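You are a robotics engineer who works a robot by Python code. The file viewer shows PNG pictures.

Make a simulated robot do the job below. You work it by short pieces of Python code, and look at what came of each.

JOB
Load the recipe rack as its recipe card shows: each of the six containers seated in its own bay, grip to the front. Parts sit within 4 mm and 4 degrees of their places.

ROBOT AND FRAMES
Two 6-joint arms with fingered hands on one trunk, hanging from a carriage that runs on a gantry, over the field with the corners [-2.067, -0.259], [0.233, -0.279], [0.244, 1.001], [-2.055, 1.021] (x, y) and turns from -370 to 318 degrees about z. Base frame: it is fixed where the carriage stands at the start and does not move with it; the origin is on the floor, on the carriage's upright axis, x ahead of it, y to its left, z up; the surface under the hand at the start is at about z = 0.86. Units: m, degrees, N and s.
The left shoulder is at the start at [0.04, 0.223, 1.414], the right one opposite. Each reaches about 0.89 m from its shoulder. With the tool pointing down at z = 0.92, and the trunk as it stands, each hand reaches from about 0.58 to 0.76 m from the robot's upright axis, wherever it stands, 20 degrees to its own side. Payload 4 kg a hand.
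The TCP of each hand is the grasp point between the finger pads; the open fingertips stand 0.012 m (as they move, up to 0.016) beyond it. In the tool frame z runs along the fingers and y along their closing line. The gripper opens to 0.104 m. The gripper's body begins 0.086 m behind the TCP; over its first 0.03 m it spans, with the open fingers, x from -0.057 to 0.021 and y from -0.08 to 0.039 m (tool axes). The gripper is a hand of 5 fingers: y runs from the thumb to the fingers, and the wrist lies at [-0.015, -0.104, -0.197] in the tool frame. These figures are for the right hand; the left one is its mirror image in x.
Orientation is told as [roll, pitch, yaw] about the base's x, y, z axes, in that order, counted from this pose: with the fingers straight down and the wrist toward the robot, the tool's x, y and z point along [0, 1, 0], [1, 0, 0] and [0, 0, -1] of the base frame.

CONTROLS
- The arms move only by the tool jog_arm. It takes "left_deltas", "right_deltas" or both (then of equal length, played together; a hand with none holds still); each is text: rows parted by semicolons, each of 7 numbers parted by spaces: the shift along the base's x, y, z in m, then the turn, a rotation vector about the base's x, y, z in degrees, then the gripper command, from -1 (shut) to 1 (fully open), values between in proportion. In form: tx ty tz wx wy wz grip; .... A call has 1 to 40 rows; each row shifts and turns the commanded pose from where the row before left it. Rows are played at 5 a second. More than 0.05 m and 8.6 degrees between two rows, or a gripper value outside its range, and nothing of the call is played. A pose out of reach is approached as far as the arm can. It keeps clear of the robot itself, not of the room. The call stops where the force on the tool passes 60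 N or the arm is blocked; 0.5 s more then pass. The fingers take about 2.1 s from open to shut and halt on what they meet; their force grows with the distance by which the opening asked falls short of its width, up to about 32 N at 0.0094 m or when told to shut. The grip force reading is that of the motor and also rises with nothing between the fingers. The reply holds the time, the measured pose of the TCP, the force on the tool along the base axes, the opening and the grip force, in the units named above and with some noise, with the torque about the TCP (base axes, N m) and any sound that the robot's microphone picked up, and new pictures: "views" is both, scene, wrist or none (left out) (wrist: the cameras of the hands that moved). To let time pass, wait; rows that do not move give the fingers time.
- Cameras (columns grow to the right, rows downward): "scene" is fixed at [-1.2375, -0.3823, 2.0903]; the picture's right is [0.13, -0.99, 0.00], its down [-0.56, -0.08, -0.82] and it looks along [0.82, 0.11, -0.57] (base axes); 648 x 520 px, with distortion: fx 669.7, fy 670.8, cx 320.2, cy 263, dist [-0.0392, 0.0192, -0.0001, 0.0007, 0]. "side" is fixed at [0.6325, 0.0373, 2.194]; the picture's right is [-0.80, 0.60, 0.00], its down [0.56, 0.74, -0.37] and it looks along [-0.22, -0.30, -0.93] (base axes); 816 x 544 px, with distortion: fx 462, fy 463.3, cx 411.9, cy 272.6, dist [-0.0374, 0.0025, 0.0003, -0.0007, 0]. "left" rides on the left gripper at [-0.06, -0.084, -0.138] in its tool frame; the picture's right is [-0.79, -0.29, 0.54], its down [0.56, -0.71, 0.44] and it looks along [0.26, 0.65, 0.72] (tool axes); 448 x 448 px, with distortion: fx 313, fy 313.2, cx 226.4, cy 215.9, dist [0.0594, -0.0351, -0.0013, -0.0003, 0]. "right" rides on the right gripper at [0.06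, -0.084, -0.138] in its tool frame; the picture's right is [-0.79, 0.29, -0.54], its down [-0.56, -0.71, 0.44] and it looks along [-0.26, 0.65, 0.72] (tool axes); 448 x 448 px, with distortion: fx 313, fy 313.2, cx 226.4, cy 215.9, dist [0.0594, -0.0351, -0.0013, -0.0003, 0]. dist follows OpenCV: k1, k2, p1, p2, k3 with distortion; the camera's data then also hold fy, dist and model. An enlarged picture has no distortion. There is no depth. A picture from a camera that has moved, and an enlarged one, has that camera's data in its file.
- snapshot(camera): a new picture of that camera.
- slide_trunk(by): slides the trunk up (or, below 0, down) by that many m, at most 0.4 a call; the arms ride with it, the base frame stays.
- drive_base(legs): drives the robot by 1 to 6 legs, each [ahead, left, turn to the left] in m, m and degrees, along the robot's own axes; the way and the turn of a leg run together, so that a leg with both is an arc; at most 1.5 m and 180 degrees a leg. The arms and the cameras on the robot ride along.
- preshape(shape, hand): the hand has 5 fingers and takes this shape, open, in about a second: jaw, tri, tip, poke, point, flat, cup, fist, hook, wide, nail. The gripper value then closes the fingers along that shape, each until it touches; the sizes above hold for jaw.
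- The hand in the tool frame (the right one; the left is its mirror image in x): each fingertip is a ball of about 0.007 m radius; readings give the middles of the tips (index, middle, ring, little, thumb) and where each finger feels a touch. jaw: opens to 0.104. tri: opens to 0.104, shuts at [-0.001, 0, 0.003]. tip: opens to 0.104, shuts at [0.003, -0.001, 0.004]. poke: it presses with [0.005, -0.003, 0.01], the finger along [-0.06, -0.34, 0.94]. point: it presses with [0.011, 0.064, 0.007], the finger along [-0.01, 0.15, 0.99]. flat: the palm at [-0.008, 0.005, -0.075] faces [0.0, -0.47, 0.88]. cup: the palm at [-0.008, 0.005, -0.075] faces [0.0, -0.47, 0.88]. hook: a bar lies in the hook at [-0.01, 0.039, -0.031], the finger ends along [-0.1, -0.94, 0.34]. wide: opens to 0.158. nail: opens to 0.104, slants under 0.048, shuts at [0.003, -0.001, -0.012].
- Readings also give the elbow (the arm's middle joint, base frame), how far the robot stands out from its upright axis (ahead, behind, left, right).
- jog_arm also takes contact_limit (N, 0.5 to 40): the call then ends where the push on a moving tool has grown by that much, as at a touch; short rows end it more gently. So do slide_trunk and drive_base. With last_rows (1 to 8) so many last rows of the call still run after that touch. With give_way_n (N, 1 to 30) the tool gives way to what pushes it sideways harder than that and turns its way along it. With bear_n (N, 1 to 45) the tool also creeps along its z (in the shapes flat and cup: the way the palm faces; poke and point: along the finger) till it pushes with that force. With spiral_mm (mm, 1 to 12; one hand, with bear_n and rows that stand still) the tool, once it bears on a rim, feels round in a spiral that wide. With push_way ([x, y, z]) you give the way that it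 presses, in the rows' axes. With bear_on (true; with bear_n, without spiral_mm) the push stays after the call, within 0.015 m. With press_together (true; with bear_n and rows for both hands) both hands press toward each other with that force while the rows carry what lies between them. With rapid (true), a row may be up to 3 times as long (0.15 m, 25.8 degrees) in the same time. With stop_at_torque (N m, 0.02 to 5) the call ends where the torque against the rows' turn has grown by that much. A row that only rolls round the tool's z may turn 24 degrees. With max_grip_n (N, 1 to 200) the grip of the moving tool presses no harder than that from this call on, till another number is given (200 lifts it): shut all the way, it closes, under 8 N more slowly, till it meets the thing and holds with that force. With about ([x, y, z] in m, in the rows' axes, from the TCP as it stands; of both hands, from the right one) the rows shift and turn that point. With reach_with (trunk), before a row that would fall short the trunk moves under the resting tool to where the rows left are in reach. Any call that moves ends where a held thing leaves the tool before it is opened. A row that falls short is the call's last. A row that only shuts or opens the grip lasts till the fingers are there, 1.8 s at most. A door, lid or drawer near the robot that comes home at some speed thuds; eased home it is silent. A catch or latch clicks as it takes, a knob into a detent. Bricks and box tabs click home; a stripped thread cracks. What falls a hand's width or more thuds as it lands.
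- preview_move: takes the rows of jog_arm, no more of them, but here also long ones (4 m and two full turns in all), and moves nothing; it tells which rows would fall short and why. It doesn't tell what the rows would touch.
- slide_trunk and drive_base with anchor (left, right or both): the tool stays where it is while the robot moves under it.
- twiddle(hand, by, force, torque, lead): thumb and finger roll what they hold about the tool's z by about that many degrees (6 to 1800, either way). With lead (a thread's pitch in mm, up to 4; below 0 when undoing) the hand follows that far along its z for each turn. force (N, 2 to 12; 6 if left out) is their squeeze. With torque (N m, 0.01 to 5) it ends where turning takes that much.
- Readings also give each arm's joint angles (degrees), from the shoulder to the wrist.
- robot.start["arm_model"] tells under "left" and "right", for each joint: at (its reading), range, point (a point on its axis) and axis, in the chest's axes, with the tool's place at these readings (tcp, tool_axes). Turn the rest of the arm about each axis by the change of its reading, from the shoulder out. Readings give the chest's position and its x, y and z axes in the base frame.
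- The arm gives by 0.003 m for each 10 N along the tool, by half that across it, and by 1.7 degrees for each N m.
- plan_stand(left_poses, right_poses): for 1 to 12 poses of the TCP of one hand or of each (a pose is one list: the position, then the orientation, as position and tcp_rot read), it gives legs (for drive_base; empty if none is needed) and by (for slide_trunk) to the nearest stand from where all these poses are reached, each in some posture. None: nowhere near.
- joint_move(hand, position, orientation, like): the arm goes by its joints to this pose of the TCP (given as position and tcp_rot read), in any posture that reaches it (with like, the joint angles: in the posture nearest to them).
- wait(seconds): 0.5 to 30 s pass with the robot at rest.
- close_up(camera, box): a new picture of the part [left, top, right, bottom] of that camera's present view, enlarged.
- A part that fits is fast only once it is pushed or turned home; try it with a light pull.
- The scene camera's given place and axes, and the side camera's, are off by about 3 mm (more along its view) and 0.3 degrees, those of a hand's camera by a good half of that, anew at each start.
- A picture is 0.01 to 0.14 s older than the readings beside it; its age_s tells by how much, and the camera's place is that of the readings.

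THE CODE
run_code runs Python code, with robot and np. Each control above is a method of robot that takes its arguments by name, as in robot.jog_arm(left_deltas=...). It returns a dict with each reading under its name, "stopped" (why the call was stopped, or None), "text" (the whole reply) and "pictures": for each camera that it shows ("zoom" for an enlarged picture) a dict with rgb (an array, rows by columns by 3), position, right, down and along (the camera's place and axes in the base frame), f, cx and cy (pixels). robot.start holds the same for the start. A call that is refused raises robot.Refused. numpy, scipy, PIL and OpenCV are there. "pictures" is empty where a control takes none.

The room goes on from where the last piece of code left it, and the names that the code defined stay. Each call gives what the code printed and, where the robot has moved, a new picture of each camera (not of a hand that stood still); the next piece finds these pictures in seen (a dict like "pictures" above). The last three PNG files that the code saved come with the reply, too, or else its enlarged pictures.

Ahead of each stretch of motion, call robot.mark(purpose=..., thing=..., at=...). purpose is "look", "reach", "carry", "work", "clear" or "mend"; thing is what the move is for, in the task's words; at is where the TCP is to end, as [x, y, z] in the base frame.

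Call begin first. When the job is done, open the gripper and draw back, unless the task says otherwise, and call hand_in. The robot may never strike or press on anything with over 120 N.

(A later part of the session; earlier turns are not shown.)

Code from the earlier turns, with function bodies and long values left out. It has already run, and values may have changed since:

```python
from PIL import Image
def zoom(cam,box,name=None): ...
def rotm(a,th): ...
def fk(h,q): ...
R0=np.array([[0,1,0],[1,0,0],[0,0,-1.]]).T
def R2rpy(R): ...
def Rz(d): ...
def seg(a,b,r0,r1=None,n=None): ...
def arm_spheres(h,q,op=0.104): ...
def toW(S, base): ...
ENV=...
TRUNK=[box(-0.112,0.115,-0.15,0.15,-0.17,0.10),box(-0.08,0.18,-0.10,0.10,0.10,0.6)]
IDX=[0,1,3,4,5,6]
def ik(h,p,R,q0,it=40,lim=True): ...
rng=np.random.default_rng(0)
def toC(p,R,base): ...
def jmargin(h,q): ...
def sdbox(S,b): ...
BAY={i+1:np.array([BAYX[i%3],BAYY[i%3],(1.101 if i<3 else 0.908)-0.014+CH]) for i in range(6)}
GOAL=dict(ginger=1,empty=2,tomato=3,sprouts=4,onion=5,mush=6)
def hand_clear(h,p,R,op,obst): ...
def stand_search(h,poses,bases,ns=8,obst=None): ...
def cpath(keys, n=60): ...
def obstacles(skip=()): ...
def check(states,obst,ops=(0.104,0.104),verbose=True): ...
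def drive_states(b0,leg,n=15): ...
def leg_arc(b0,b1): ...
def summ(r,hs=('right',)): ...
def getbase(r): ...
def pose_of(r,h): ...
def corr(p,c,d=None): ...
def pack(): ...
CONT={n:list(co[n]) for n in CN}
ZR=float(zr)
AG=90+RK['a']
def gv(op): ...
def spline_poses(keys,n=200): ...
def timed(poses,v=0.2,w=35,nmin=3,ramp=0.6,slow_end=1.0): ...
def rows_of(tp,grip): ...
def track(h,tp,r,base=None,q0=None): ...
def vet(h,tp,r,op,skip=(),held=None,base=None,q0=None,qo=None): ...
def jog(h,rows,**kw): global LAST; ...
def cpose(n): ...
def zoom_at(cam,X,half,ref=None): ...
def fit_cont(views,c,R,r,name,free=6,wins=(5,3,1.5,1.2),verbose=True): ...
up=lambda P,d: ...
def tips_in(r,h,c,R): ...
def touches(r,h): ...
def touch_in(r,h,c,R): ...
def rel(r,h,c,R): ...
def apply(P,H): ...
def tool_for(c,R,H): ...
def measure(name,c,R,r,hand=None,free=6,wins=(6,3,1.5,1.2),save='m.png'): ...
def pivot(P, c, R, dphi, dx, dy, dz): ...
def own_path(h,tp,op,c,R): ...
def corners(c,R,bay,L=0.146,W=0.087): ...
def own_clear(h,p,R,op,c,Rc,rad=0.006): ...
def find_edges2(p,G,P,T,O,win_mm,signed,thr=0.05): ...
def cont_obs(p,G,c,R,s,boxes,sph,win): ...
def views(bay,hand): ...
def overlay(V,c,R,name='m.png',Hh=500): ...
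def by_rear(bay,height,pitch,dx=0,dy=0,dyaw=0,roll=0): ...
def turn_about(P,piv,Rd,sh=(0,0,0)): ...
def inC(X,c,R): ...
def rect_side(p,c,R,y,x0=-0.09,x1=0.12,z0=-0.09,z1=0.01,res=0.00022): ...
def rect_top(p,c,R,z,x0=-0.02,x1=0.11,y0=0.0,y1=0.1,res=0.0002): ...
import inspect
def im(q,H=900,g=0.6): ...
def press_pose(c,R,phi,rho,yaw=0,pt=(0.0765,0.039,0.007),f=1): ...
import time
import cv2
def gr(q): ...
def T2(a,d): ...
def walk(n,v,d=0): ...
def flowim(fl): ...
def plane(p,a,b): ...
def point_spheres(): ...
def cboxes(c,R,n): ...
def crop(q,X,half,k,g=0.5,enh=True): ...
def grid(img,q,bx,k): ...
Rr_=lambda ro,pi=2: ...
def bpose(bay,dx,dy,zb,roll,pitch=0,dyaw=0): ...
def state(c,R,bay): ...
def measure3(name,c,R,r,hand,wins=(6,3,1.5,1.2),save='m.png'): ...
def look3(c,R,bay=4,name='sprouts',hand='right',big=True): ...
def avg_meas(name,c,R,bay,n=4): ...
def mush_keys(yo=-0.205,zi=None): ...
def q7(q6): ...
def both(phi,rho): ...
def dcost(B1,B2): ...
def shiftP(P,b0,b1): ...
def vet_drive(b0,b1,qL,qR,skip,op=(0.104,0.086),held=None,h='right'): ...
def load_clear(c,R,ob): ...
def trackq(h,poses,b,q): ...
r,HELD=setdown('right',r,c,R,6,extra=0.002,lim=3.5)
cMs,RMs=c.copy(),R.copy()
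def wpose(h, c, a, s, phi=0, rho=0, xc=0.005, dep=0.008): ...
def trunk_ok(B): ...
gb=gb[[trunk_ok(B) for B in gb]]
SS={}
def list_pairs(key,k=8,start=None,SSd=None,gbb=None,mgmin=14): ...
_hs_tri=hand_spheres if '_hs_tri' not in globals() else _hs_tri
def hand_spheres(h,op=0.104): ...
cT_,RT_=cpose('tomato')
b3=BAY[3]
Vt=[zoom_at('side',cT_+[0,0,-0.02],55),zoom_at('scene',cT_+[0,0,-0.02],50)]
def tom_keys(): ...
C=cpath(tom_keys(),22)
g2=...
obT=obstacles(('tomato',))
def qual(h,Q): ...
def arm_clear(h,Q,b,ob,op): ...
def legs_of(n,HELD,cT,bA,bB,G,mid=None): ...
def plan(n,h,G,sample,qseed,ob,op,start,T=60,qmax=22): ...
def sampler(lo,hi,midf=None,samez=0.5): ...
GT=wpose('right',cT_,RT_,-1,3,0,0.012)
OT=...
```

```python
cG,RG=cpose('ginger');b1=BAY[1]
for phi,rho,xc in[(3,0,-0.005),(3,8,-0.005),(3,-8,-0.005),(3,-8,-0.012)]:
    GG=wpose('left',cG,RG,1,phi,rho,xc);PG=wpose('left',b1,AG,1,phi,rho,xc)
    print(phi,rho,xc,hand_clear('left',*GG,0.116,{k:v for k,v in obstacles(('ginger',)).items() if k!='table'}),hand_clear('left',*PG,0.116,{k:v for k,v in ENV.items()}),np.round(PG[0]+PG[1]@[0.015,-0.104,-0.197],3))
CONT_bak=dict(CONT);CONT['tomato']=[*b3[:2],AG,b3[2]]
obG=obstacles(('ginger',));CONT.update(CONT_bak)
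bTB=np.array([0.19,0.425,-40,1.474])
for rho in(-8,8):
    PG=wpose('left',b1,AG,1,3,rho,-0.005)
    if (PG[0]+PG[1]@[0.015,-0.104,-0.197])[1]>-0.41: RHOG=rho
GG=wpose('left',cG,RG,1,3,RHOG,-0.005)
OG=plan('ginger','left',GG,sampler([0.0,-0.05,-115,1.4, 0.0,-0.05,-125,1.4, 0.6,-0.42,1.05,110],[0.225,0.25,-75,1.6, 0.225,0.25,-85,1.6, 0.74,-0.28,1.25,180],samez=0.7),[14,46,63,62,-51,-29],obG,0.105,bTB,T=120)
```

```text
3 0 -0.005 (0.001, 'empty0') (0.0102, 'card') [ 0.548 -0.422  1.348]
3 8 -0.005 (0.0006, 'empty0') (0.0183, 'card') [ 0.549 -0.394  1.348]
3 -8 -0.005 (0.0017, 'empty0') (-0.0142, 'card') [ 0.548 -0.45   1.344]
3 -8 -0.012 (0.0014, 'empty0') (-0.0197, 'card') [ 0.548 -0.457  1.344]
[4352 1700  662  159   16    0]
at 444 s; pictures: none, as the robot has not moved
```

```python
src=inspect.getsource(plan).replace("k[:-1] in('ginger','tomato','empty')","k[:-1] in ARMOB")
exec(src);ARMOB=('tomato',)
GG=wpose('left',cG,RG,1,3,6,-0.005)
OG=plan('ginger','left',GG,sampler([0.0,-0.05,-115,1.4, 0.0,-0.05,-125,1.4, 0.6,-0.42,1.05,110],[0.225,0.25,-75,1.6, 0.225,0.25,-85,1.6, 0.74,-0.28,1.25,180],samez=0.7),[14,46,63,62,-51,-29],obG,0.105,bTB,T=150)
```

```text
[3652 1905 1144  720  256  234]
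-0.41 q23 load 0.024 arm 0.017 [  0.128   0.05  -90.586   1.534] [   0.157    0.143 -101.812    1.593] [  0.691  -0.37    1.117 131.545] None 
      [  9  37  54  60 -33 -40] [ -9  69  84 105 -54 -70] [ 14  37  90  75 -89 -76]
-0.43 q21 load 0.030 arm 0.017 [  0.171   0.067 -93.924   1.517] [  0.187   0.11  -98.672   1.596] [  0.677  -0.37    1.068 132.807] None 
      [ -1  38  68  47 -32 -20] [-17  68  92  99 -43 -61] [ 12  29  98  68 -92 -73]
-0.43 q20 load 0.028 arm 0.017 [  0.187   0.068 -94.761   1.514] [  0.166   0.093 -96.397   1.6  ] [  0.688  -0.379   1.056 136.723] None 
      [ -4  38  72  43 -32 -14] [-18  66  93  94 -40 -54] [ 12  30  98  69 -93 -75]
-0.44 q21 load 0.022 arm 0.017 [  0.189   0.055 -93.882   1.526] [  0.191   0.115 -99.912   1.592] [  0.684  -0.377   1.078 132.917] None 
      [ -4  36  71  43 -31 -16] [-20  70  95  99 -40 -58] [ 12  31  98  69 -91 -71]
-0.44 q22 load 0.032 arm 0.017 [  0.155   0.048 -88.607   1.512] [   0.178    0.182 -103.573    1.6  ] [  0.687  -0.377   1.12  128.453] None 
      [  5  35  66  48 -36 -28] [ -4  66  91  98 -59 -63] [ 21  33  82  70 -90 -78]
-0.45 q21 load 0.023 arm 0.017 [  0.142   0.067 -88.647   1.523] [   0.173    0.169 -101.62     1.6  ] [  0.683  -0.371   1.122 137.909] None 
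      [ 13  34  55  52 -36 -37] [ -4  64  91  91 -55 -54] [ 20  31  83  69 -92 -79]
at 444 s; pictures: none, as the robot has not moved
```

```python
bnow=getbase(r);qR=np.array(r['right_joint angles']);qL=np.array(r['left_joint angles'])
bTA=np.array([0.218,0.425,-28,bnow[3]]);bGA=np.array([0.15,0.055,-90,1.52])
for pc,yaw in[((0.38,0.33,-0.17),0),((0.42,0.36,-0.18),0),((0.42,0.40,-0.18),5),((0.45,0.36,-0.2),0),((0.40,0.42,-0.22),0)]:
    Rr=Rz(yaw)@rotm([0,1,0],np.radians(-3))@R0
    q,e=ik('left',np.array(pc),Rr,q7([-15,50,115,40,-50,30]))
    print(pc,np.round(q[IDX]),'%.4f'%e,{k:v for k,v in check([(bTA,q,OT[0][8][0])],obstacles(),verbose=False).items() if k.startswith('left') or k=='arm-arm'})
pcL=np.array([0.42,0.38,-0.19]);RrL=rotm([0,1,0],np.radians(-3))@R0
qLr,e=ik('left',pcL,RrL,q7([-15,50,115,40,-50,30]));print(np.round(qLr))
path=[qL+(qLr-qL)*t for t in np.linspace(0,1,21)]
PP_=np.array([toW(np.r_[fk('left',q)[0],0][None],bnow)[0,:3] for q in path]);print(np.round(PP_[::2],2).tolist())
a_,b_=PP_[0],PP_[-1];u=(b_-a_)/np.linalg.norm(b_-a_);print('dev',np.linalg.norm(np.cross(PP_-a_,u),axis=1).max())
check([(bnow,q,qR) for q in path],obstacles(('mush',)))
```

```text
(0.38, 0.33, -0.17) [  4.  73. 144.  50. -89.  59.] 0.0840 {'left hand': (0.035, 'wall', 0), 'left arm': (0.132, 'wall', 0), 'left trunk': (0.176, '', 0), 'left jm': (0.0, '', 0), 'arm-arm': (0.432, '', 0)}
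(0.42, 0.36, -0.18) [  5.  72. 144.  55. -82.  50.] 0.0407 {'left hand': (0.045, 'wall', 0), 'left arm': (0.131, 'wall', 0), 'left trunk': (0.176, '', 0), 'left jm': (0.0, '', 0), 'arm-arm': (0.432, '', 0)}
(0.42, 0.4, -0.18) [ -1.  85. 143.  59. -72.  57.] 0.0619 {'left hand': (0.042, 'wall', 0), 'left arm': (0.124, 'wall', 0), 'left trunk': (0.184, '', 0), 'left jm': (1.069, '', 0), 'arm-arm': (0.438, '', 0)}
(0.45, 0.36, -0.2) [-14.  97. 139.  46. -54.  68.] 0.0000 {'left hand': (0.016, 'wall', 0), 'left arm': (0.111, 'wall', 0), 'left trunk': (0.203, '', 0), 'left jm': (4.683, '', 0), 'arm-arm': (0.44, '', 0)}
(0.4, 0.42, -0.22) [ -2.  69. 141.  55. -78.  40.] 0.0931 {'left hand': (0.057, 'wall', 0), 'left arm': (0.119, 'wall', 0), 'left trunk': (0.185, '', 0), 'left jm': (2.711, '', 0), 'arm-arm': (0.43, '', 0)}
[  9.  60.   0. 143.  54. -92.  41.]
[[0.45, -0.01, 1.4], [0.61, -0.04, 1.41], [0.75, -0.0, 1.44], [0.83, 0.07, 1.49], [0.84, 0.13, 1.54], [0.78, 0.15, 1.54], [0.71, 0.16, 1.49], [0.66, 0.17, 1.4], [0.64, 0.2, 1.28], [0.65, 0.28, 1.19], [0.67, 0.37, 1.14]]
dev 0.3832380138865546
{'left hand': (-0.016, 'wall', 7), 'left arm': (0.079, 'wall', 13), 'left trunk': (0.117, '', 0), 'left jm': (0.1, '', 0), 'right hand': (0.016, 'p1', 0), 'right arm': (0.085, 'upp', 20), 'right trunk': (0.136, '', 0), 'right jm': (30.0, '', 0), 'arm-arm': (0.269, '', 0), 'body': (0.503, 'table', 20)}
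at 444 s; pictures: none, as the robot has not moved
```

```python
bTA=np.array([0.215,0.42,-30,bnow[3]]);bTB=np.array([0.19,0.425,-40,1.474]);cTT=[0.61,-0.235,1.06,95]
P0=pose_of(r,'right');c,R=cMs,RMs
GT=wpose('right',cT_,RT_,-1,3,0,0.012);HT=(GT[1].T@(cT_-GT[0]),GT[1].T@RT_)
TrA=(np.array([0.56,-0.10,1.045]),Rz(-8)@rotm(GT[1][:,0],np.radians(-6))@GT[1]);Tr0=shiftP(TrA,bTA,bnow);print(Tr0[0],R2rpy(Tr0[1]),R2rpy(GT[1]))
OP=0.08
K=[P0,pivot(P0,c,R,4,0.001,0.002,0.013),pivot(P0,c,R,8,0.005,0.003,0.028),pivot(P0,c,R,8,0.05,0.0,0.048),Tr0]
tp1=timed(spline_poses(K),v=0.13,w=25,ramp=1.2,slow_end=0.5)
CONT['mush']=[0.2012,-0.398,90.0,0.970]
Q1=vet('right',tp1,r,OP,('mush',));own_path('right',tp1,OP,c,R)
vet_drive(bnow,bTA,qL,Q1[-1],(),op=(0.104,0.13))
tp2=timed(spline_poses([TrA,(GT[0]+[-0.025,0.025,0.085],GT[1]),up(GT,0.035),GT]),v=0.16,w=30,slow_end=1.5)
Q2=vet('right',tp2,r,0.128,('tomato',),base=bTA,q0=Q1[-1]);own_path('right',tp2,0.128,cT_,RT_)
K1,K2=legs_of('tomato',HT,cTT,bTA,bTB,GT)
tp3=timed(spline_poses(K1),v=0.15,w=30)
Q3=vet('right',tp3,r,0.105,('tomato',),held=HT,base=bTA,q0=Q2[-1])
vet_drive(np.r_[bTA[:3],bTB[3]],bTB,qL,Q3[-1],('tomato',),op=(0.104,0.105),held=HT)
tp4=timed(spline_poses(K2),v=0.15,w=30);print(apply(K2[0],HT)[0])
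Q4=vet('right',tp4,r,0.128,('tomato',),held=HT,base=bTB,q0=Q3[-1])
for Q in(Q1,Q2,Q3,Q4): print(np.round(Q[::3][:,IDX]).astype(int).tolist())
```

```text
[ 0.2286 -0.0823  1.045 ] [ -0.      -9.     -84.3374] [  0.      -3.     -49.5254]
rows 15 ikerr 0.0000 maxstep 7 qend [ 22. -11. 109. -30. -87.  17.] {'right hand': (0.006, 'upp', 5), 'right arm': (0.086, 'upp', 0), 'right trunk': (0.072, '', 15), 'right jm': (11.884, '', 15), 'arm-arm': (0.162, '', 15)}
  own [  5   5   5   6   8  19  29  37  45  60  79  99 120 137 148 152]
drive [ 0.125 -0.045 26.812] {'left hand': (0.072, 'wall', 14), 'left arm': (0.124, 'wall', 14), 'right hand': (0.108, 'upp', 10), 'right arm': (0.204, 'table', 14), 'arm-arm': (0.162, '', 14), 'body': (0.409, 'table', 14)}
rows 12 ikerr 0.0000 maxstep 11 qend [ 52.   0.  35. -16. -50.  25.] {'right hand': (0.044, 'ginger0', 12), 'right arm': (0.129, 'uppp', 12), 'right trunk': (0.072, '', 0), 'right jm': (11.884, '', 0), 'arm-arm': (0.162, '', 0)}
  own [137 135 127 116 108 104  93  74  50  26  14   9   7]
rows 14 ikerr 0.0000 maxstep 8 qend [ 46.  20.  75.  41. -89. -34.] {'right hand': (0.049, 'ginger0', 0), 'right arm': (0.087, 'upp', 14), 'right trunk': (0.146, '', 4), 'right jm': (23.292, '', 2), 'arm-arm': (0.206, '', 5)}
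  load {'table': (0.003, 0)}
drive [ -0.023  -0.01  -10.   ] {'left hand': (0.072, 'wall', 0), 'left arm': (0.124, 'wall', 0), 'right hand': (0.088, 'upp', 14), 'right arm': (0.136, 'card', 14), 'arm-arm': (0.279, '', 14), 'body': (0.48, 'wall', 0)}
  load {'uppp': (0.047, 4), 'upp': (0.026, 7), 'p2': (0.047, 4)}
[ 0.4653 -0.2886  1.2006]
rows 15 ikerr 0.0000 maxstep 10 qend [ 41.  51.  54.  73. -87. -64.] {'right hand': (0.031, 'card', 15), 'right arm': (0.026, 'card', 13), 'right trunk': (0.182, '', 0), 'right jm': (23.968, '', 4), 'arm-arm': (0.283, '', 0)}
  load {'upp': (-0.012, 15), 'card': (0.002, 13), 'p3': (0.026, 15), 'uppp': (0.008, 15), 'p1': (0.026, 15)}
[[41, 7, 52, -25, -50, 39], [39, 7, 57, -28, -49, 41], [32, 5, 72, -30, -54, 39], [25, 0, 91, -31, -65, 32], [22, -7, 104, -30, -79, 22], [22, -11, 109, -30, -87, 17]]
[[22, -11, 109, -30, -87, 17], [29, -7, 98, -23, -86, 18], [43, -1, 71, -14, -76, 19], [52, 0, 42, -15, -57, 23], [52, 0, 35, -16, -50, 25]]
[[52, 0, 35, -16, -50, 25], [52, 0, 45, -14, -59, 22], [49, 5, 64, 3, -73, 1], [47, 12, 73, 22, -81, -16], [46, 19, 75, 38, -88, -31]]
[[46, 20, 75, 41, -89, -34], [43, 27, 79, 48, -91, -34], [36, 41, 84, 64, -90, -35], [31, 54, 81, 78, -86, -41], [42, 53, 60, 75, -91, -58], [41, 51, 54, 73, -87, -64]]
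at 444 s; pictures: none, as the robot has not moved
```

```python
robot.mark(purpose='clear',thing='mushroom container',at=list(map(float,Tr0[0])))
r=jog('right',['0 0 0 0 0 0 %.3f'%gv(OP)]);print(np.round(tips_in(r,'right',c,R),4)[[0,1,4]],touches(r,'right'))
r=jog('right',rows_of(tp1,gv(OP)))
V,c,R=avg_meas('mush',cMs,RMs,6,2);overlay(V,c,R,'m.png')
V,c,R=avg_meas('onion',np.array([0.3162,-0.4002,0.97]),Rz(89.8),5,1)
V,c,R=avg_meas('sprouts',np.array([0.4336,-0.4017,0.972]),Rz(89.7),4,2);overlay(V,c,R,'a.png')
```

```text
t 445.4 stopped None base [0.1564, 0.5406, -56.8] chest [0.1552, 0.5373, 1.3334]
right p [0.2033, -0.2957, 0.9519] rot [-0.5, -14.6, -90.1] F [-0.1, -0.4, 0.2] T [0.01, -0.05, 0.01] open 0.0808 grip 0.1 q [41.2, 7.0, 0.0, 51.9, -25.2, -49.9, 39.5]
[[ 0.056  -0.0125 -0.0122]
 [ 0.0563  0.0083 -0.012 ]
 [ 0.1476 -0.0028 -0.0354]] [None, None, None, None, None]
t 448.9 stopped None base [0.1564, 0.5406, -56.8] chest [0.1552, 0.5373, 1.3334]
right p [0.2282, -0.0834, 1.0445] rot [-0.3, -8.9, -84.5] F [-1.1, -0.7, 0.4] T [0.0, 0.03, 0.02] open 0.0804 grip 0.1 q [22.4, -11.0, 0.0, 108.2, -29.9, -87.1, 17.4]
  bottom dx,dy,zb [-0.   0.1  1.8] roll 0.1 pitch 0.1 dyaw 0.5
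  bottom dx,dy,zb [-0.   0.1  1.8] roll 0.1 pitch 0.1 dyaw 0.5
mean [-0.03  0.11  1.8   0.06  0.08 89.87]
  bottom dx,dy,zb [-1.3 -0.3  2.1] roll -0.0 pitch 0.2 dyaw 0.1
mean [-1.34 -0.28  2.07 -0.04  0.17 89.53]
  bottom dx,dy,zb [-0.1 -0.8  1.5] roll -0.4 pitch 0.1 dyaw 0.3
  bottom dx,dy,zb [-0.1 -0.8  1.4] roll -0.4 pitch 0.1 dyaw 0.3
mean [-0.07 -0.77  1.45 -0.36  0.09 89.68]
at 449 s; pictures: scene, right, side, m.png, a.png
```

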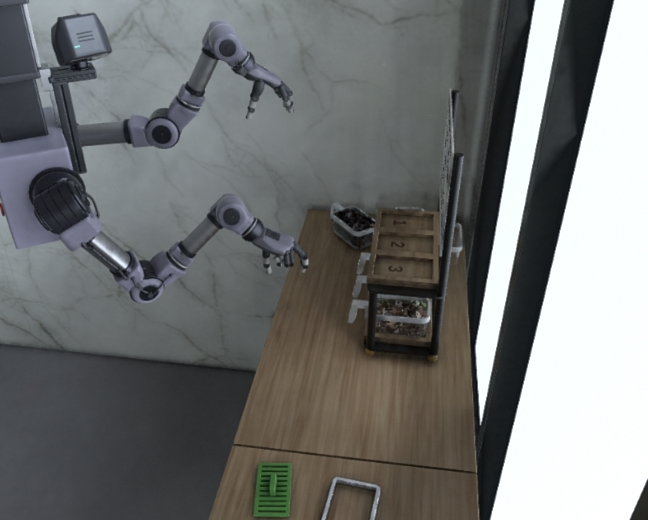

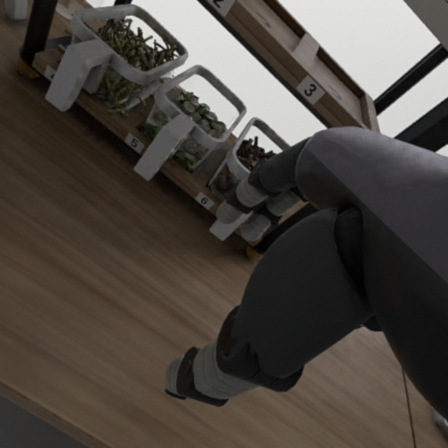

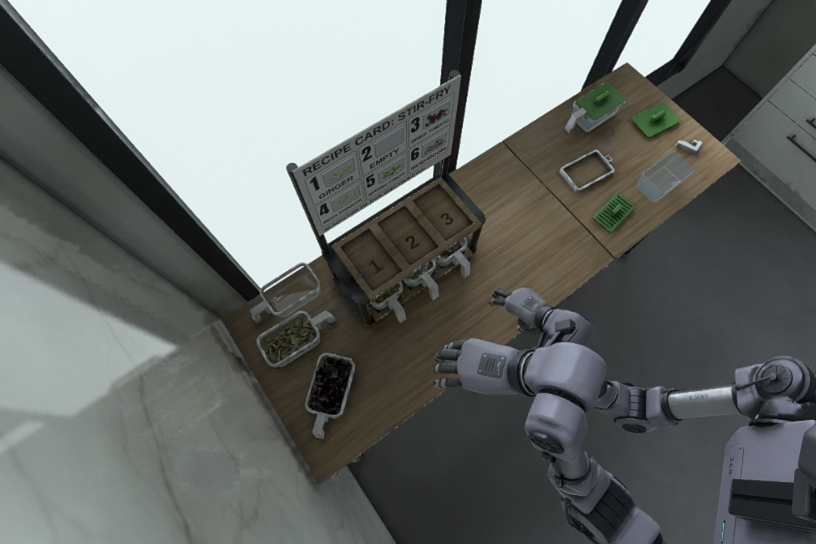

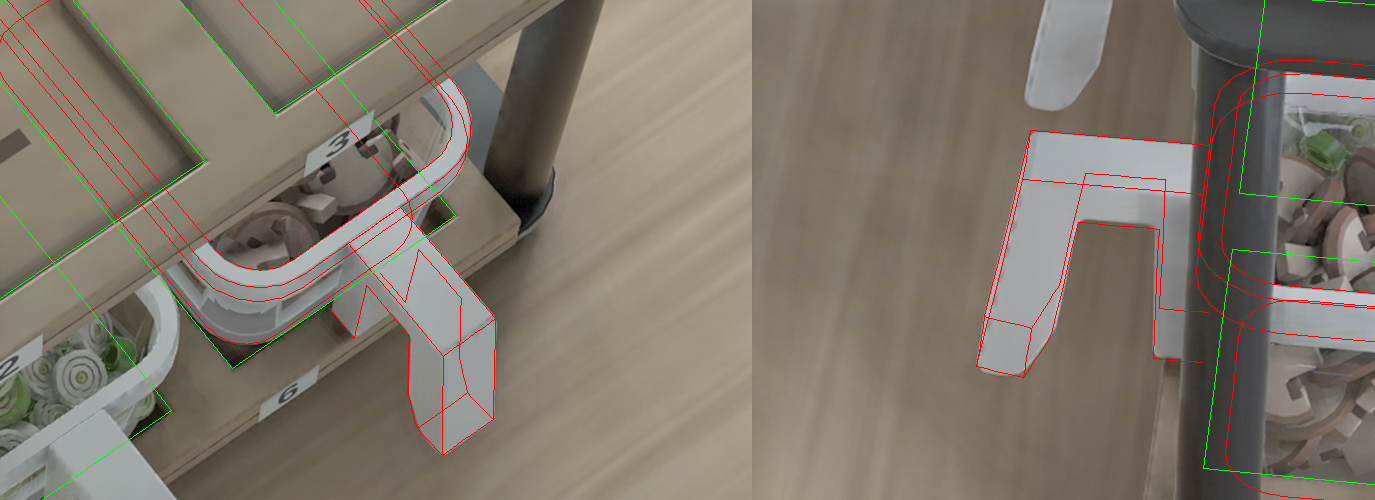

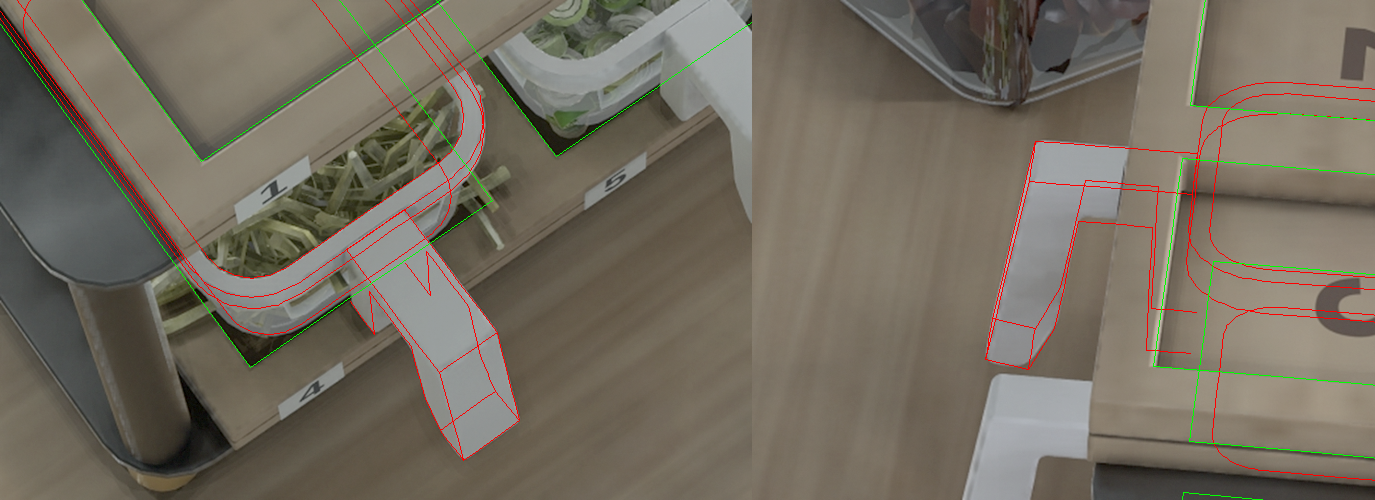

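```python
robot.mark(purpose='reach',thing='dried tomato container',at=list(map(float,GT[0])))
r=robot.preshape(shape='wide',hand='right');LAST=r;print(r['right_fingertips'],r['right_opening'])
leg=leg_arc(getbase(r),bTA)
r=robot.drive_base(legs=[leg]);LAST=r;summ(r)
gw=lambda op:float(np.clip(2*op/0.158-1,-1,1))
if not r['stopped']:
    P0=pose_of(r,'right')
    tp2=timed(spline_poses([P0,(GT[0]+[-0.025,0.025,0.085],GT[1]),up(GT,0.03)]),v=0.16,w=30,slow_end=1.2)
    Q2=vet('right',tp2,r,0.128,('tomato',))
    if track('right',tp2+[GT],r)[1]<1e-3:
        r=jog('right',rows_of(tp2,gw(0.126)))
        print(r['right_fingertips']);print(np.round(tips_in(r,'right',cT_,RT_),4))
        Vt=[zoom_at('side',cT_+[0,0,0.0],55),zoom_at('scene',cT_+[0,0,0.0],50),corr(zoom('right',[0,0,448,448]),'right')];overlay(Vt,cT_,RT_,'m.png')
```

```text
[[0.0146, 0.0843, -0.0171], [-0.0101, 0.0853, -0.015], [-0.0326, 0.0781, -0.0149], [-0.0571, 0.0703, -0.0308], [0.0, -0.0839, -0.0142]] 0.1542
t 451.6 stopped None base [0.2203, 0.4221, -30.0] chest [0.2163, 0.4217, 1.3338]
right p [0.5659, -0.0979, 1.0442] rot [-0.3, -8.6, -57.4] F [0.0, -0.1, -0.9] T [-0.01, 0.0, -0.01] open 0.1549 grip 0.1 q [22.4, -11.1, 0.0, 108.2, -30.0, -87.1, 17.4]
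rows 11 ikerr 0.0000 maxstep 10 qend [ 51.   1.  43. -14. -57.  23.] {'right hand': (0.062, 'ginger0', 11), 'right arm': (0.138, 'uppp', 11), 'right trunk': (0.073, '', 0), 'right jm': (12.051, '', 0), 'arm-arm': (0.163, '', 0)}
t 454.9 stopped None base [0.2205, 0.4219, -29.9] chest [0.2168, 0.4214, 1.3338]
right p [0.7115, -0.2211, 0.9581] rot [0.0, -3.3, -49.3] F [-0.4, 0.5, -0.9] T [-0.02, -0.03, -0.01] open 0.1254 grip 0.1 q [50.4, 0.7, 0.0, 44.4, -14.2, -57.1, 22.9]
[[0.0124, 0.0691, -0.0044], [-0.0095, 0.0697, -0.002], [-0.032, 0.0705, -0.0068], [-0.0573, 0.0647, -0.025], [0.0002, -0.0707, -0.0037]]
[[ 0.0279 -0.0666  0.0324]
 [ 0.006  -0.0674  0.0301]
 [-0.0165 -0.068   0.0349]
 [-0.0418 -0.0613  0.0528]
 [ 0.0151  0.0729  0.0237]]
at 455 s; pictures: scene, right, left, side, m.png
```

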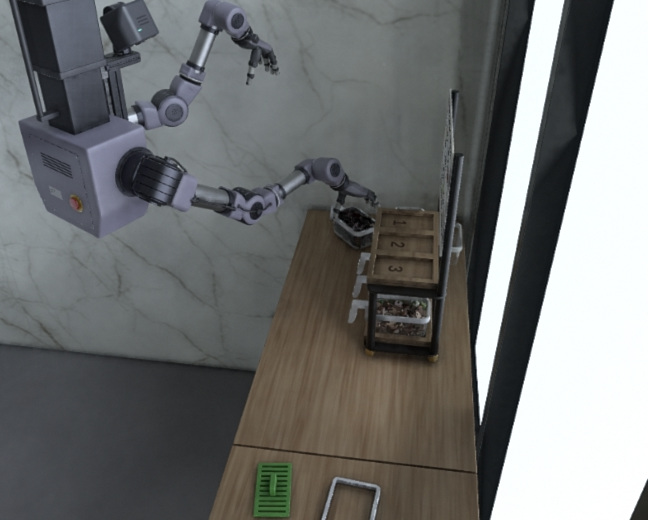

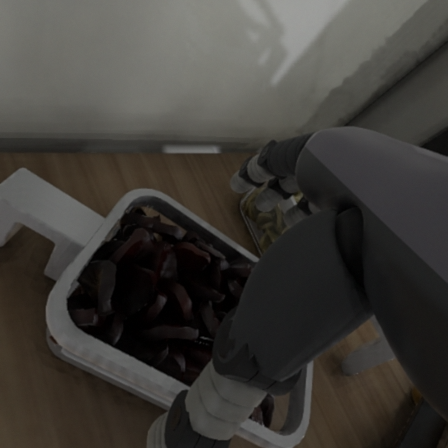

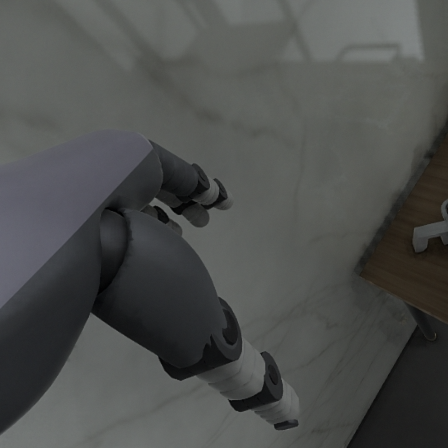

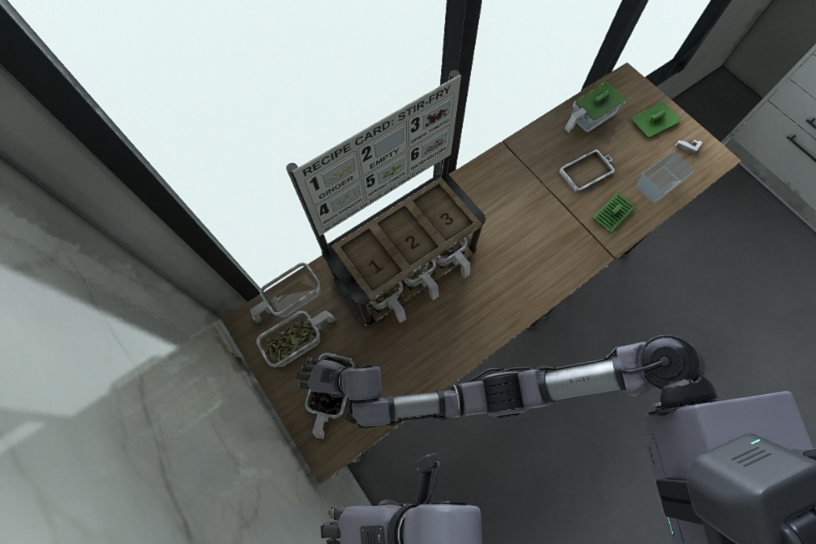

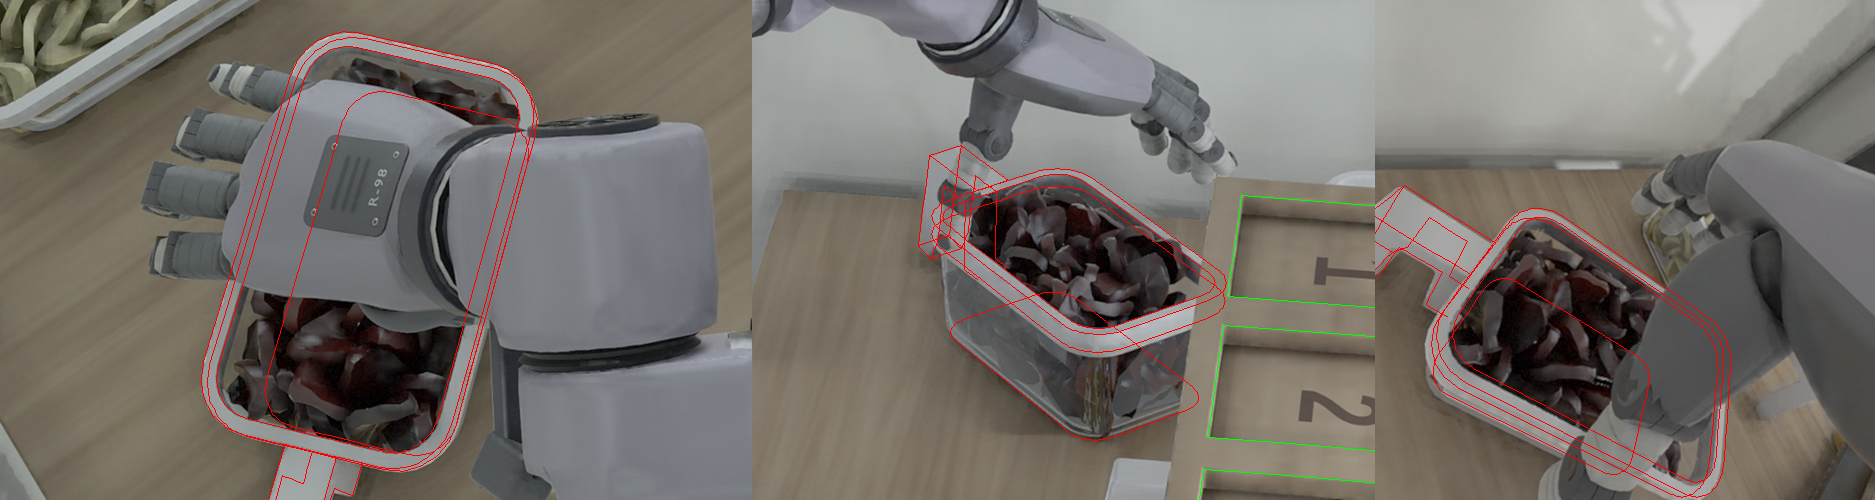

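```python
GT=wpose('right',cT_,RT_,-1,0,0,0.012,0.008);P0=pose_of(r,'right')
tp=timed(spline_poses([P0,GT]),v=0.05,w=10,ramp=0.3)
Q=vet('right',tp,r,0.126,('tomato',))
if track('right',tp,r)[1]<1e-3:
    r=jog('right',rows_of(tp,gw(0.126)));print(np.round(tips_in(r,'right',cT_,RT_),4))
    r=jog('right',['0 0 0 0 0 0 -1'])
    print(np.round(tips_in(r,'right',cT_,RT_),4),touch_in(r,'right',cT_,RT_))
    Vt=[zoom_at('side',cT_+[0,0,0.0],55),zoom_at('scene',cT_+[0,0,0.0],50),corr(zoom('right',[0,0,448,448]),'right')]
    c,R=fit_cont(Vt[:2],cT_,RT_,r,'tomato',6,(6,3,1.5,1.2));overlay(Vt,c,R,'m.png');print(c-cT_)
```

```text
rows 5 ikerr 0.0000 maxstep 4 qend [ 55.   1.  31. -14. -52.  24.] {'right hand': (0.042, 'ginger0', 5), 'right arm': (0.127, 'uppp', 5), 'right trunk': (0.143, '', 0), 'right jm': (23.533, '', 0), 'arm-arm': (0.206, '', 5)}
t 456.1 stopped None base [0.2205, 0.4219, -29.9] chest [0.2186, 0.4209, 1.3343]
right p [0.7102, -0.2294, 0.9301] rot [0.0, 0.1, -49.7] F [-0.1, -0.3, 0.6] T [0.03, 0.0, -0.03] open 0.1254 grip 0.1 q [55.1, 1.4, 0.0, 31.3, -13.5, -51.8, 24.2]
[[ 0.021  -0.0725  0.0003]
 [-0.0009 -0.0731 -0.0021]
 [-0.0234 -0.0738  0.0027]
 [-0.0487 -0.068   0.021 ]
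 [ 0.0093  0.0673 -0.0001]]
t 457.9 stopped None base [0.2205, 0.4219, -29.9] chest [0.2187, 0.4209, 1.3344]
right p [0.7092, -0.2276, 0.9313] rot [0.1, 0.2, -49.8] F [-0.3, 0.7, 2.6] T [0.28, 0.14, -0.06] open 0.0941 grip 32.1 q [54.8, 1.4, 0.0, 32.1, -13.3, -52.5, 24.1]
[[ 0.0201 -0.0568 -0.0062]
 [-0.0011 -0.0544 -0.0072]
 [-0.0215 -0.0555 -0.0035]
 [-0.044  -0.0491  0.0124]
 [ 0.0092  0.058  -0.004 ]] [array([ 0.0204, -0.0511, -0.0002]), array([-0.0017, -0.0506, -0.0068]), array([-0.022 , -0.0498, -0.0031]), None, array([ 0.0104,  0.0523, -0.0004])]
tomato c [ 0.7008 -0.2321  0.9339] roll,pitch(+=nose up),heading [ 0.1   0.03 40.47] n [36, 81] med [0.1, 0.2]
[-0.0005  0.0005 -0.0001]
at 458 s; pictures: scene, right, side, m.png
```

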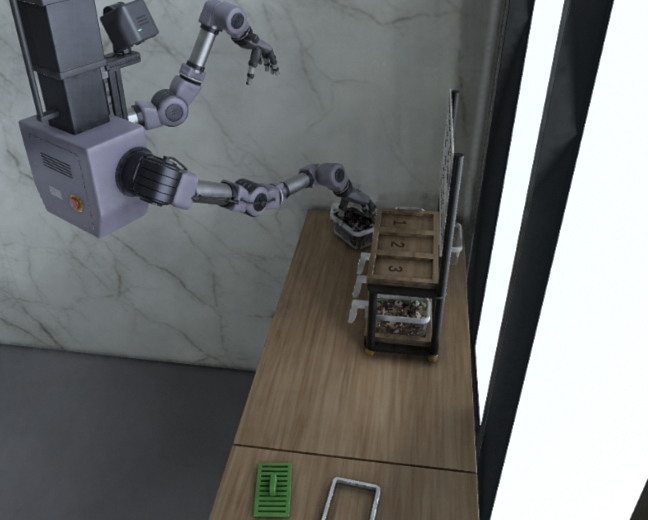

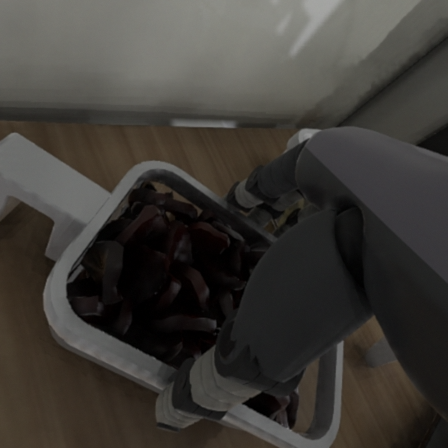

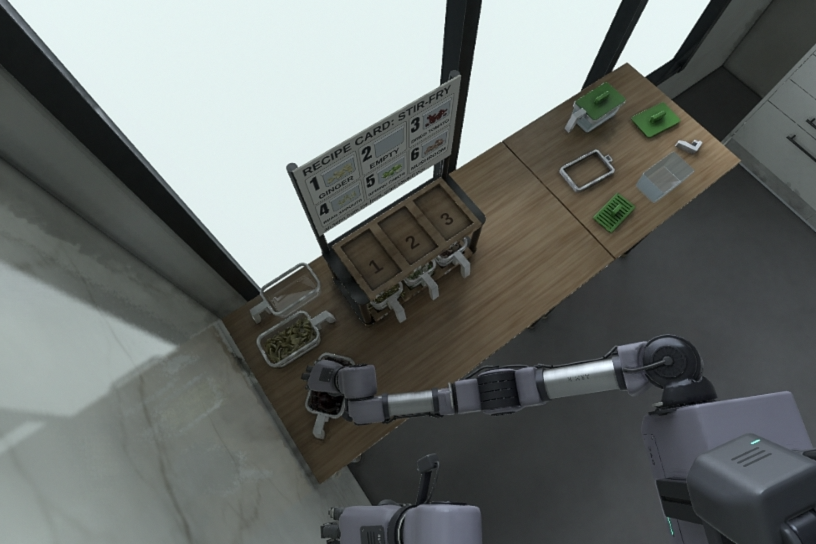

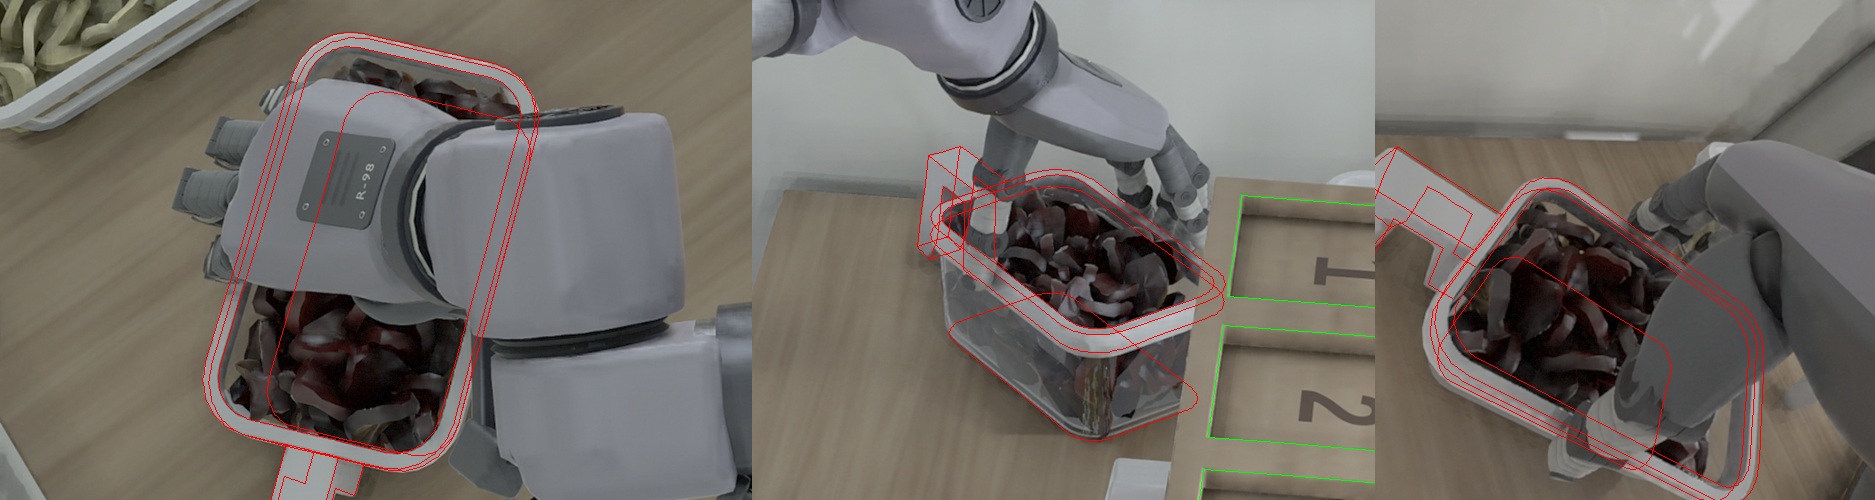

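```python
HELD=rel(r,'right',c,R);P0=pose_of(r,'right')
robot.mark(purpose='carry',thing='dried tomato container to bay 3',at=list(map(float,tool_for(b3,Rz(AG),HELD)[0])))
r=jog('right',rows_of(timed(spline_poses([P0,up(P0,0.03)]),v=0.06,ramp=0.3),-1))
c,R=apply(pose_of(r,'right'),HELD)
c,R,V=measure('tomato',c,R,r,'right',wins=(8,4,2,1.2))
print(np.round(tips_in(r,'right',c,R),4),touch_in(r,'right',c,R));print(r['right_fingertips'],touches(r,'right'))
```

```text
t 459.2 stopped None base [0.2205, 0.4219, -29.9] chest [0.2184, 0.4211, 1.3343]
right p [0.7102, -0.2284, 0.9593] rot [0.0, 0.0, -49.7] F [-0.1, 0.4, -4.9] T [0.0, -0.05, 0.02] open 0.0967 grip 31.3 q [54.2, 1.4, 0.0, 38.6, -12.5, -58.1, 22.5]
tomato c [ 0.6998 -0.2317  0.9616] roll,pitch(+=nose up),heading [-1.72 -1.31 40.3 ] n [56, 82] med [0.13, 0.27]
[[ 0.0201 -0.0564 -0.0085]
 [-0.0004 -0.056  -0.0081]
 [-0.0209 -0.0558 -0.0031]
 [-0.0415 -0.0483  0.0102]
 [ 0.0097  0.0557 -0.0021]] [array([ 0.0199, -0.0518, -0.0038]), array([-0.001 , -0.0514, -0.0076]), array([-0.021 , -0.0521, -0.0035]), None, array([ 0.0112,  0.0514, -0.001 ])]
[[0.0102, 0.0524, 0.0041], [-0.0104, 0.052, 0.0042], [-0.031, 0.0516, -0.0004], [-0.0519, 0.0437, -0.013], [-0.0003, -0.0598, 0.0013]] [[0.0098, 0.0477, -0.0005], [-0.011, 0.0474, 0.0038], [-0.0311, 0.048, 0.0001], None, [0.0012, -0.0556, 0.0]]
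at 459 s; pictures: scene, right, side, m.png
```

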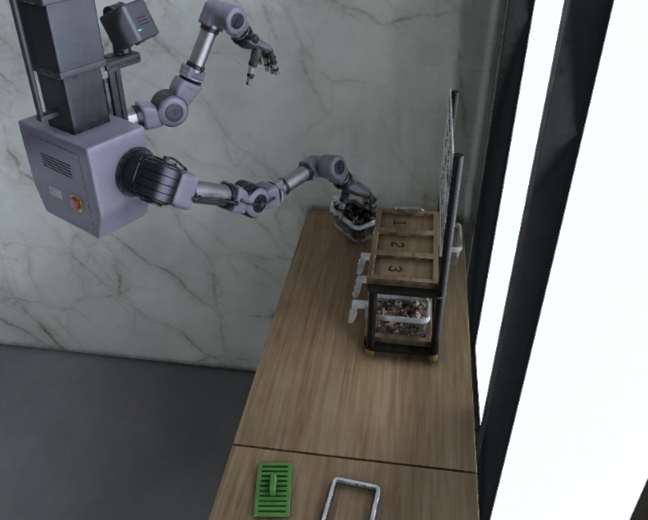

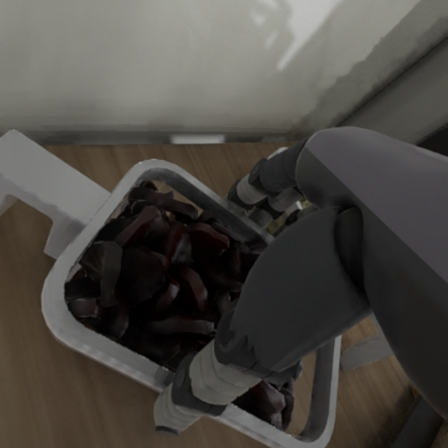

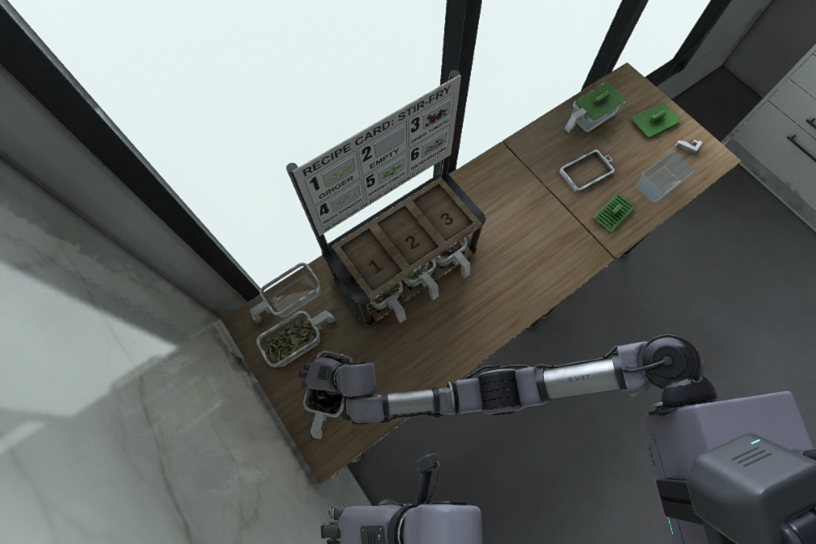

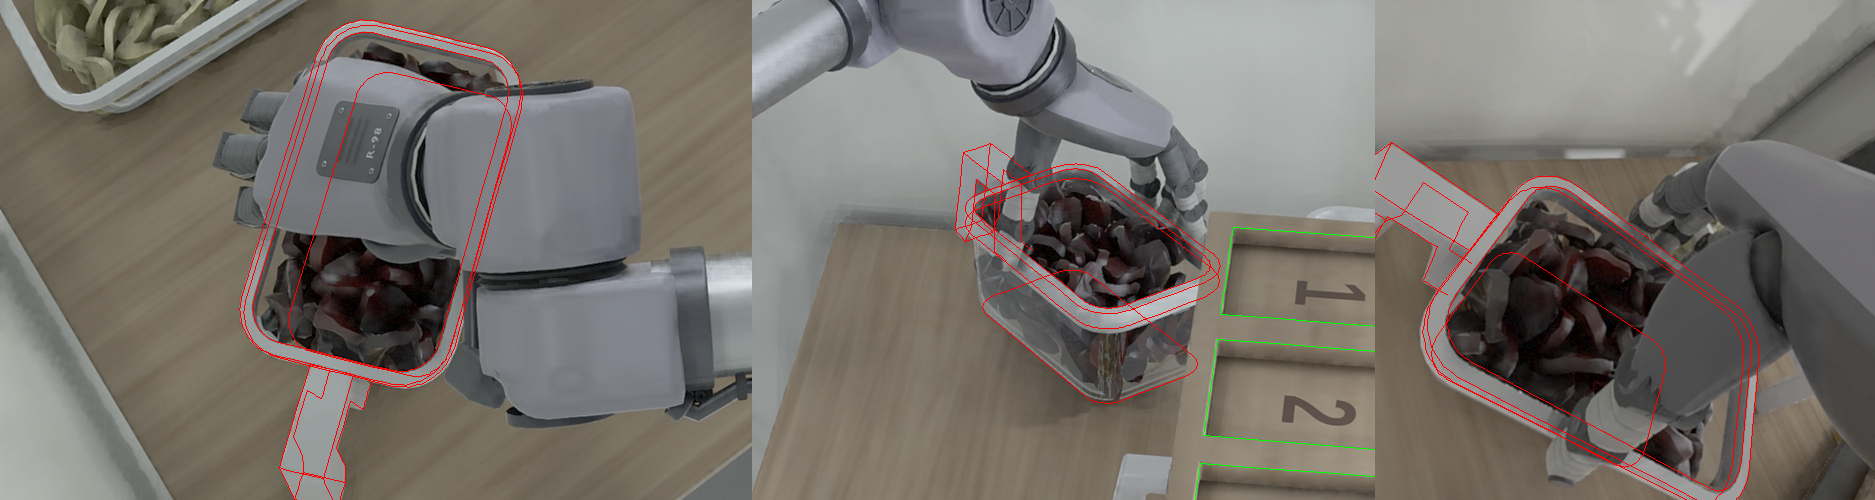

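```python
def creep(hand,box,secs=4):
    global r,LAST
    a=zoom(hand,box);r=robot.wait(seconds=secs);LAST=r;b=zoom(hand,box)
    A=gr(a);B=gr(b);A=(A-A.mean())/A.std();B=(B-B.mean())/B.std()
    W=np.eye(2,3,dtype=np.float32)
    try: cc,W=cv2.findTransformECC(A,B,W,cv2.MOTION_TRANSLATION,(3,100,1e-6))
    except Exception as e: print(e)
    print('shift px',W[:,2],'mm at 0.12 m',W[:,2]/a['f']*120)
    Image.fromarray(np.hstack([im(a,700,0.5),im(b,700,0.5)])).save('a.png')
creep('right',[35,290,145,400]);summ(r);print(r['right_fingertips'],touches(r,'right'))
```

```text
shift px [ 1.4542 -0.6751] mm at 0.12 m [ 0.1346 -0.0625]
t 463.2 stopped None base [0.2205, 0.4219, -29.9] chest [0.2184, 0.4211, 1.3343]
right p [0.7103, -0.2284, 0.959] rot [0.0, 0.1, -49.7] F [0.9, 0.3, -3.2] T [-0.03, 0.0, -0.01] open 0.0967 grip 31.9 q [54.3, 1.4, 0.0, 38.5, -12.5, -58.1, 22.5]
[[0.0102, 0.0524, 0.0041], [-0.0104, 0.052, 0.0042], [-0.0313, 0.0526, -0.0008], [-0.0519, 0.0437, -0.013], [-0.0003, -0.0598, 0.0013]] [[0.0098, 0.0477, 0.0004], [-0.0104, 0.0479, 0.0035], [-0.0312, 0.0476, 0.0012], None, [0.0005, -0.0553, 0.0005]]
at 463 s; pictures: scene, side, a.png
```

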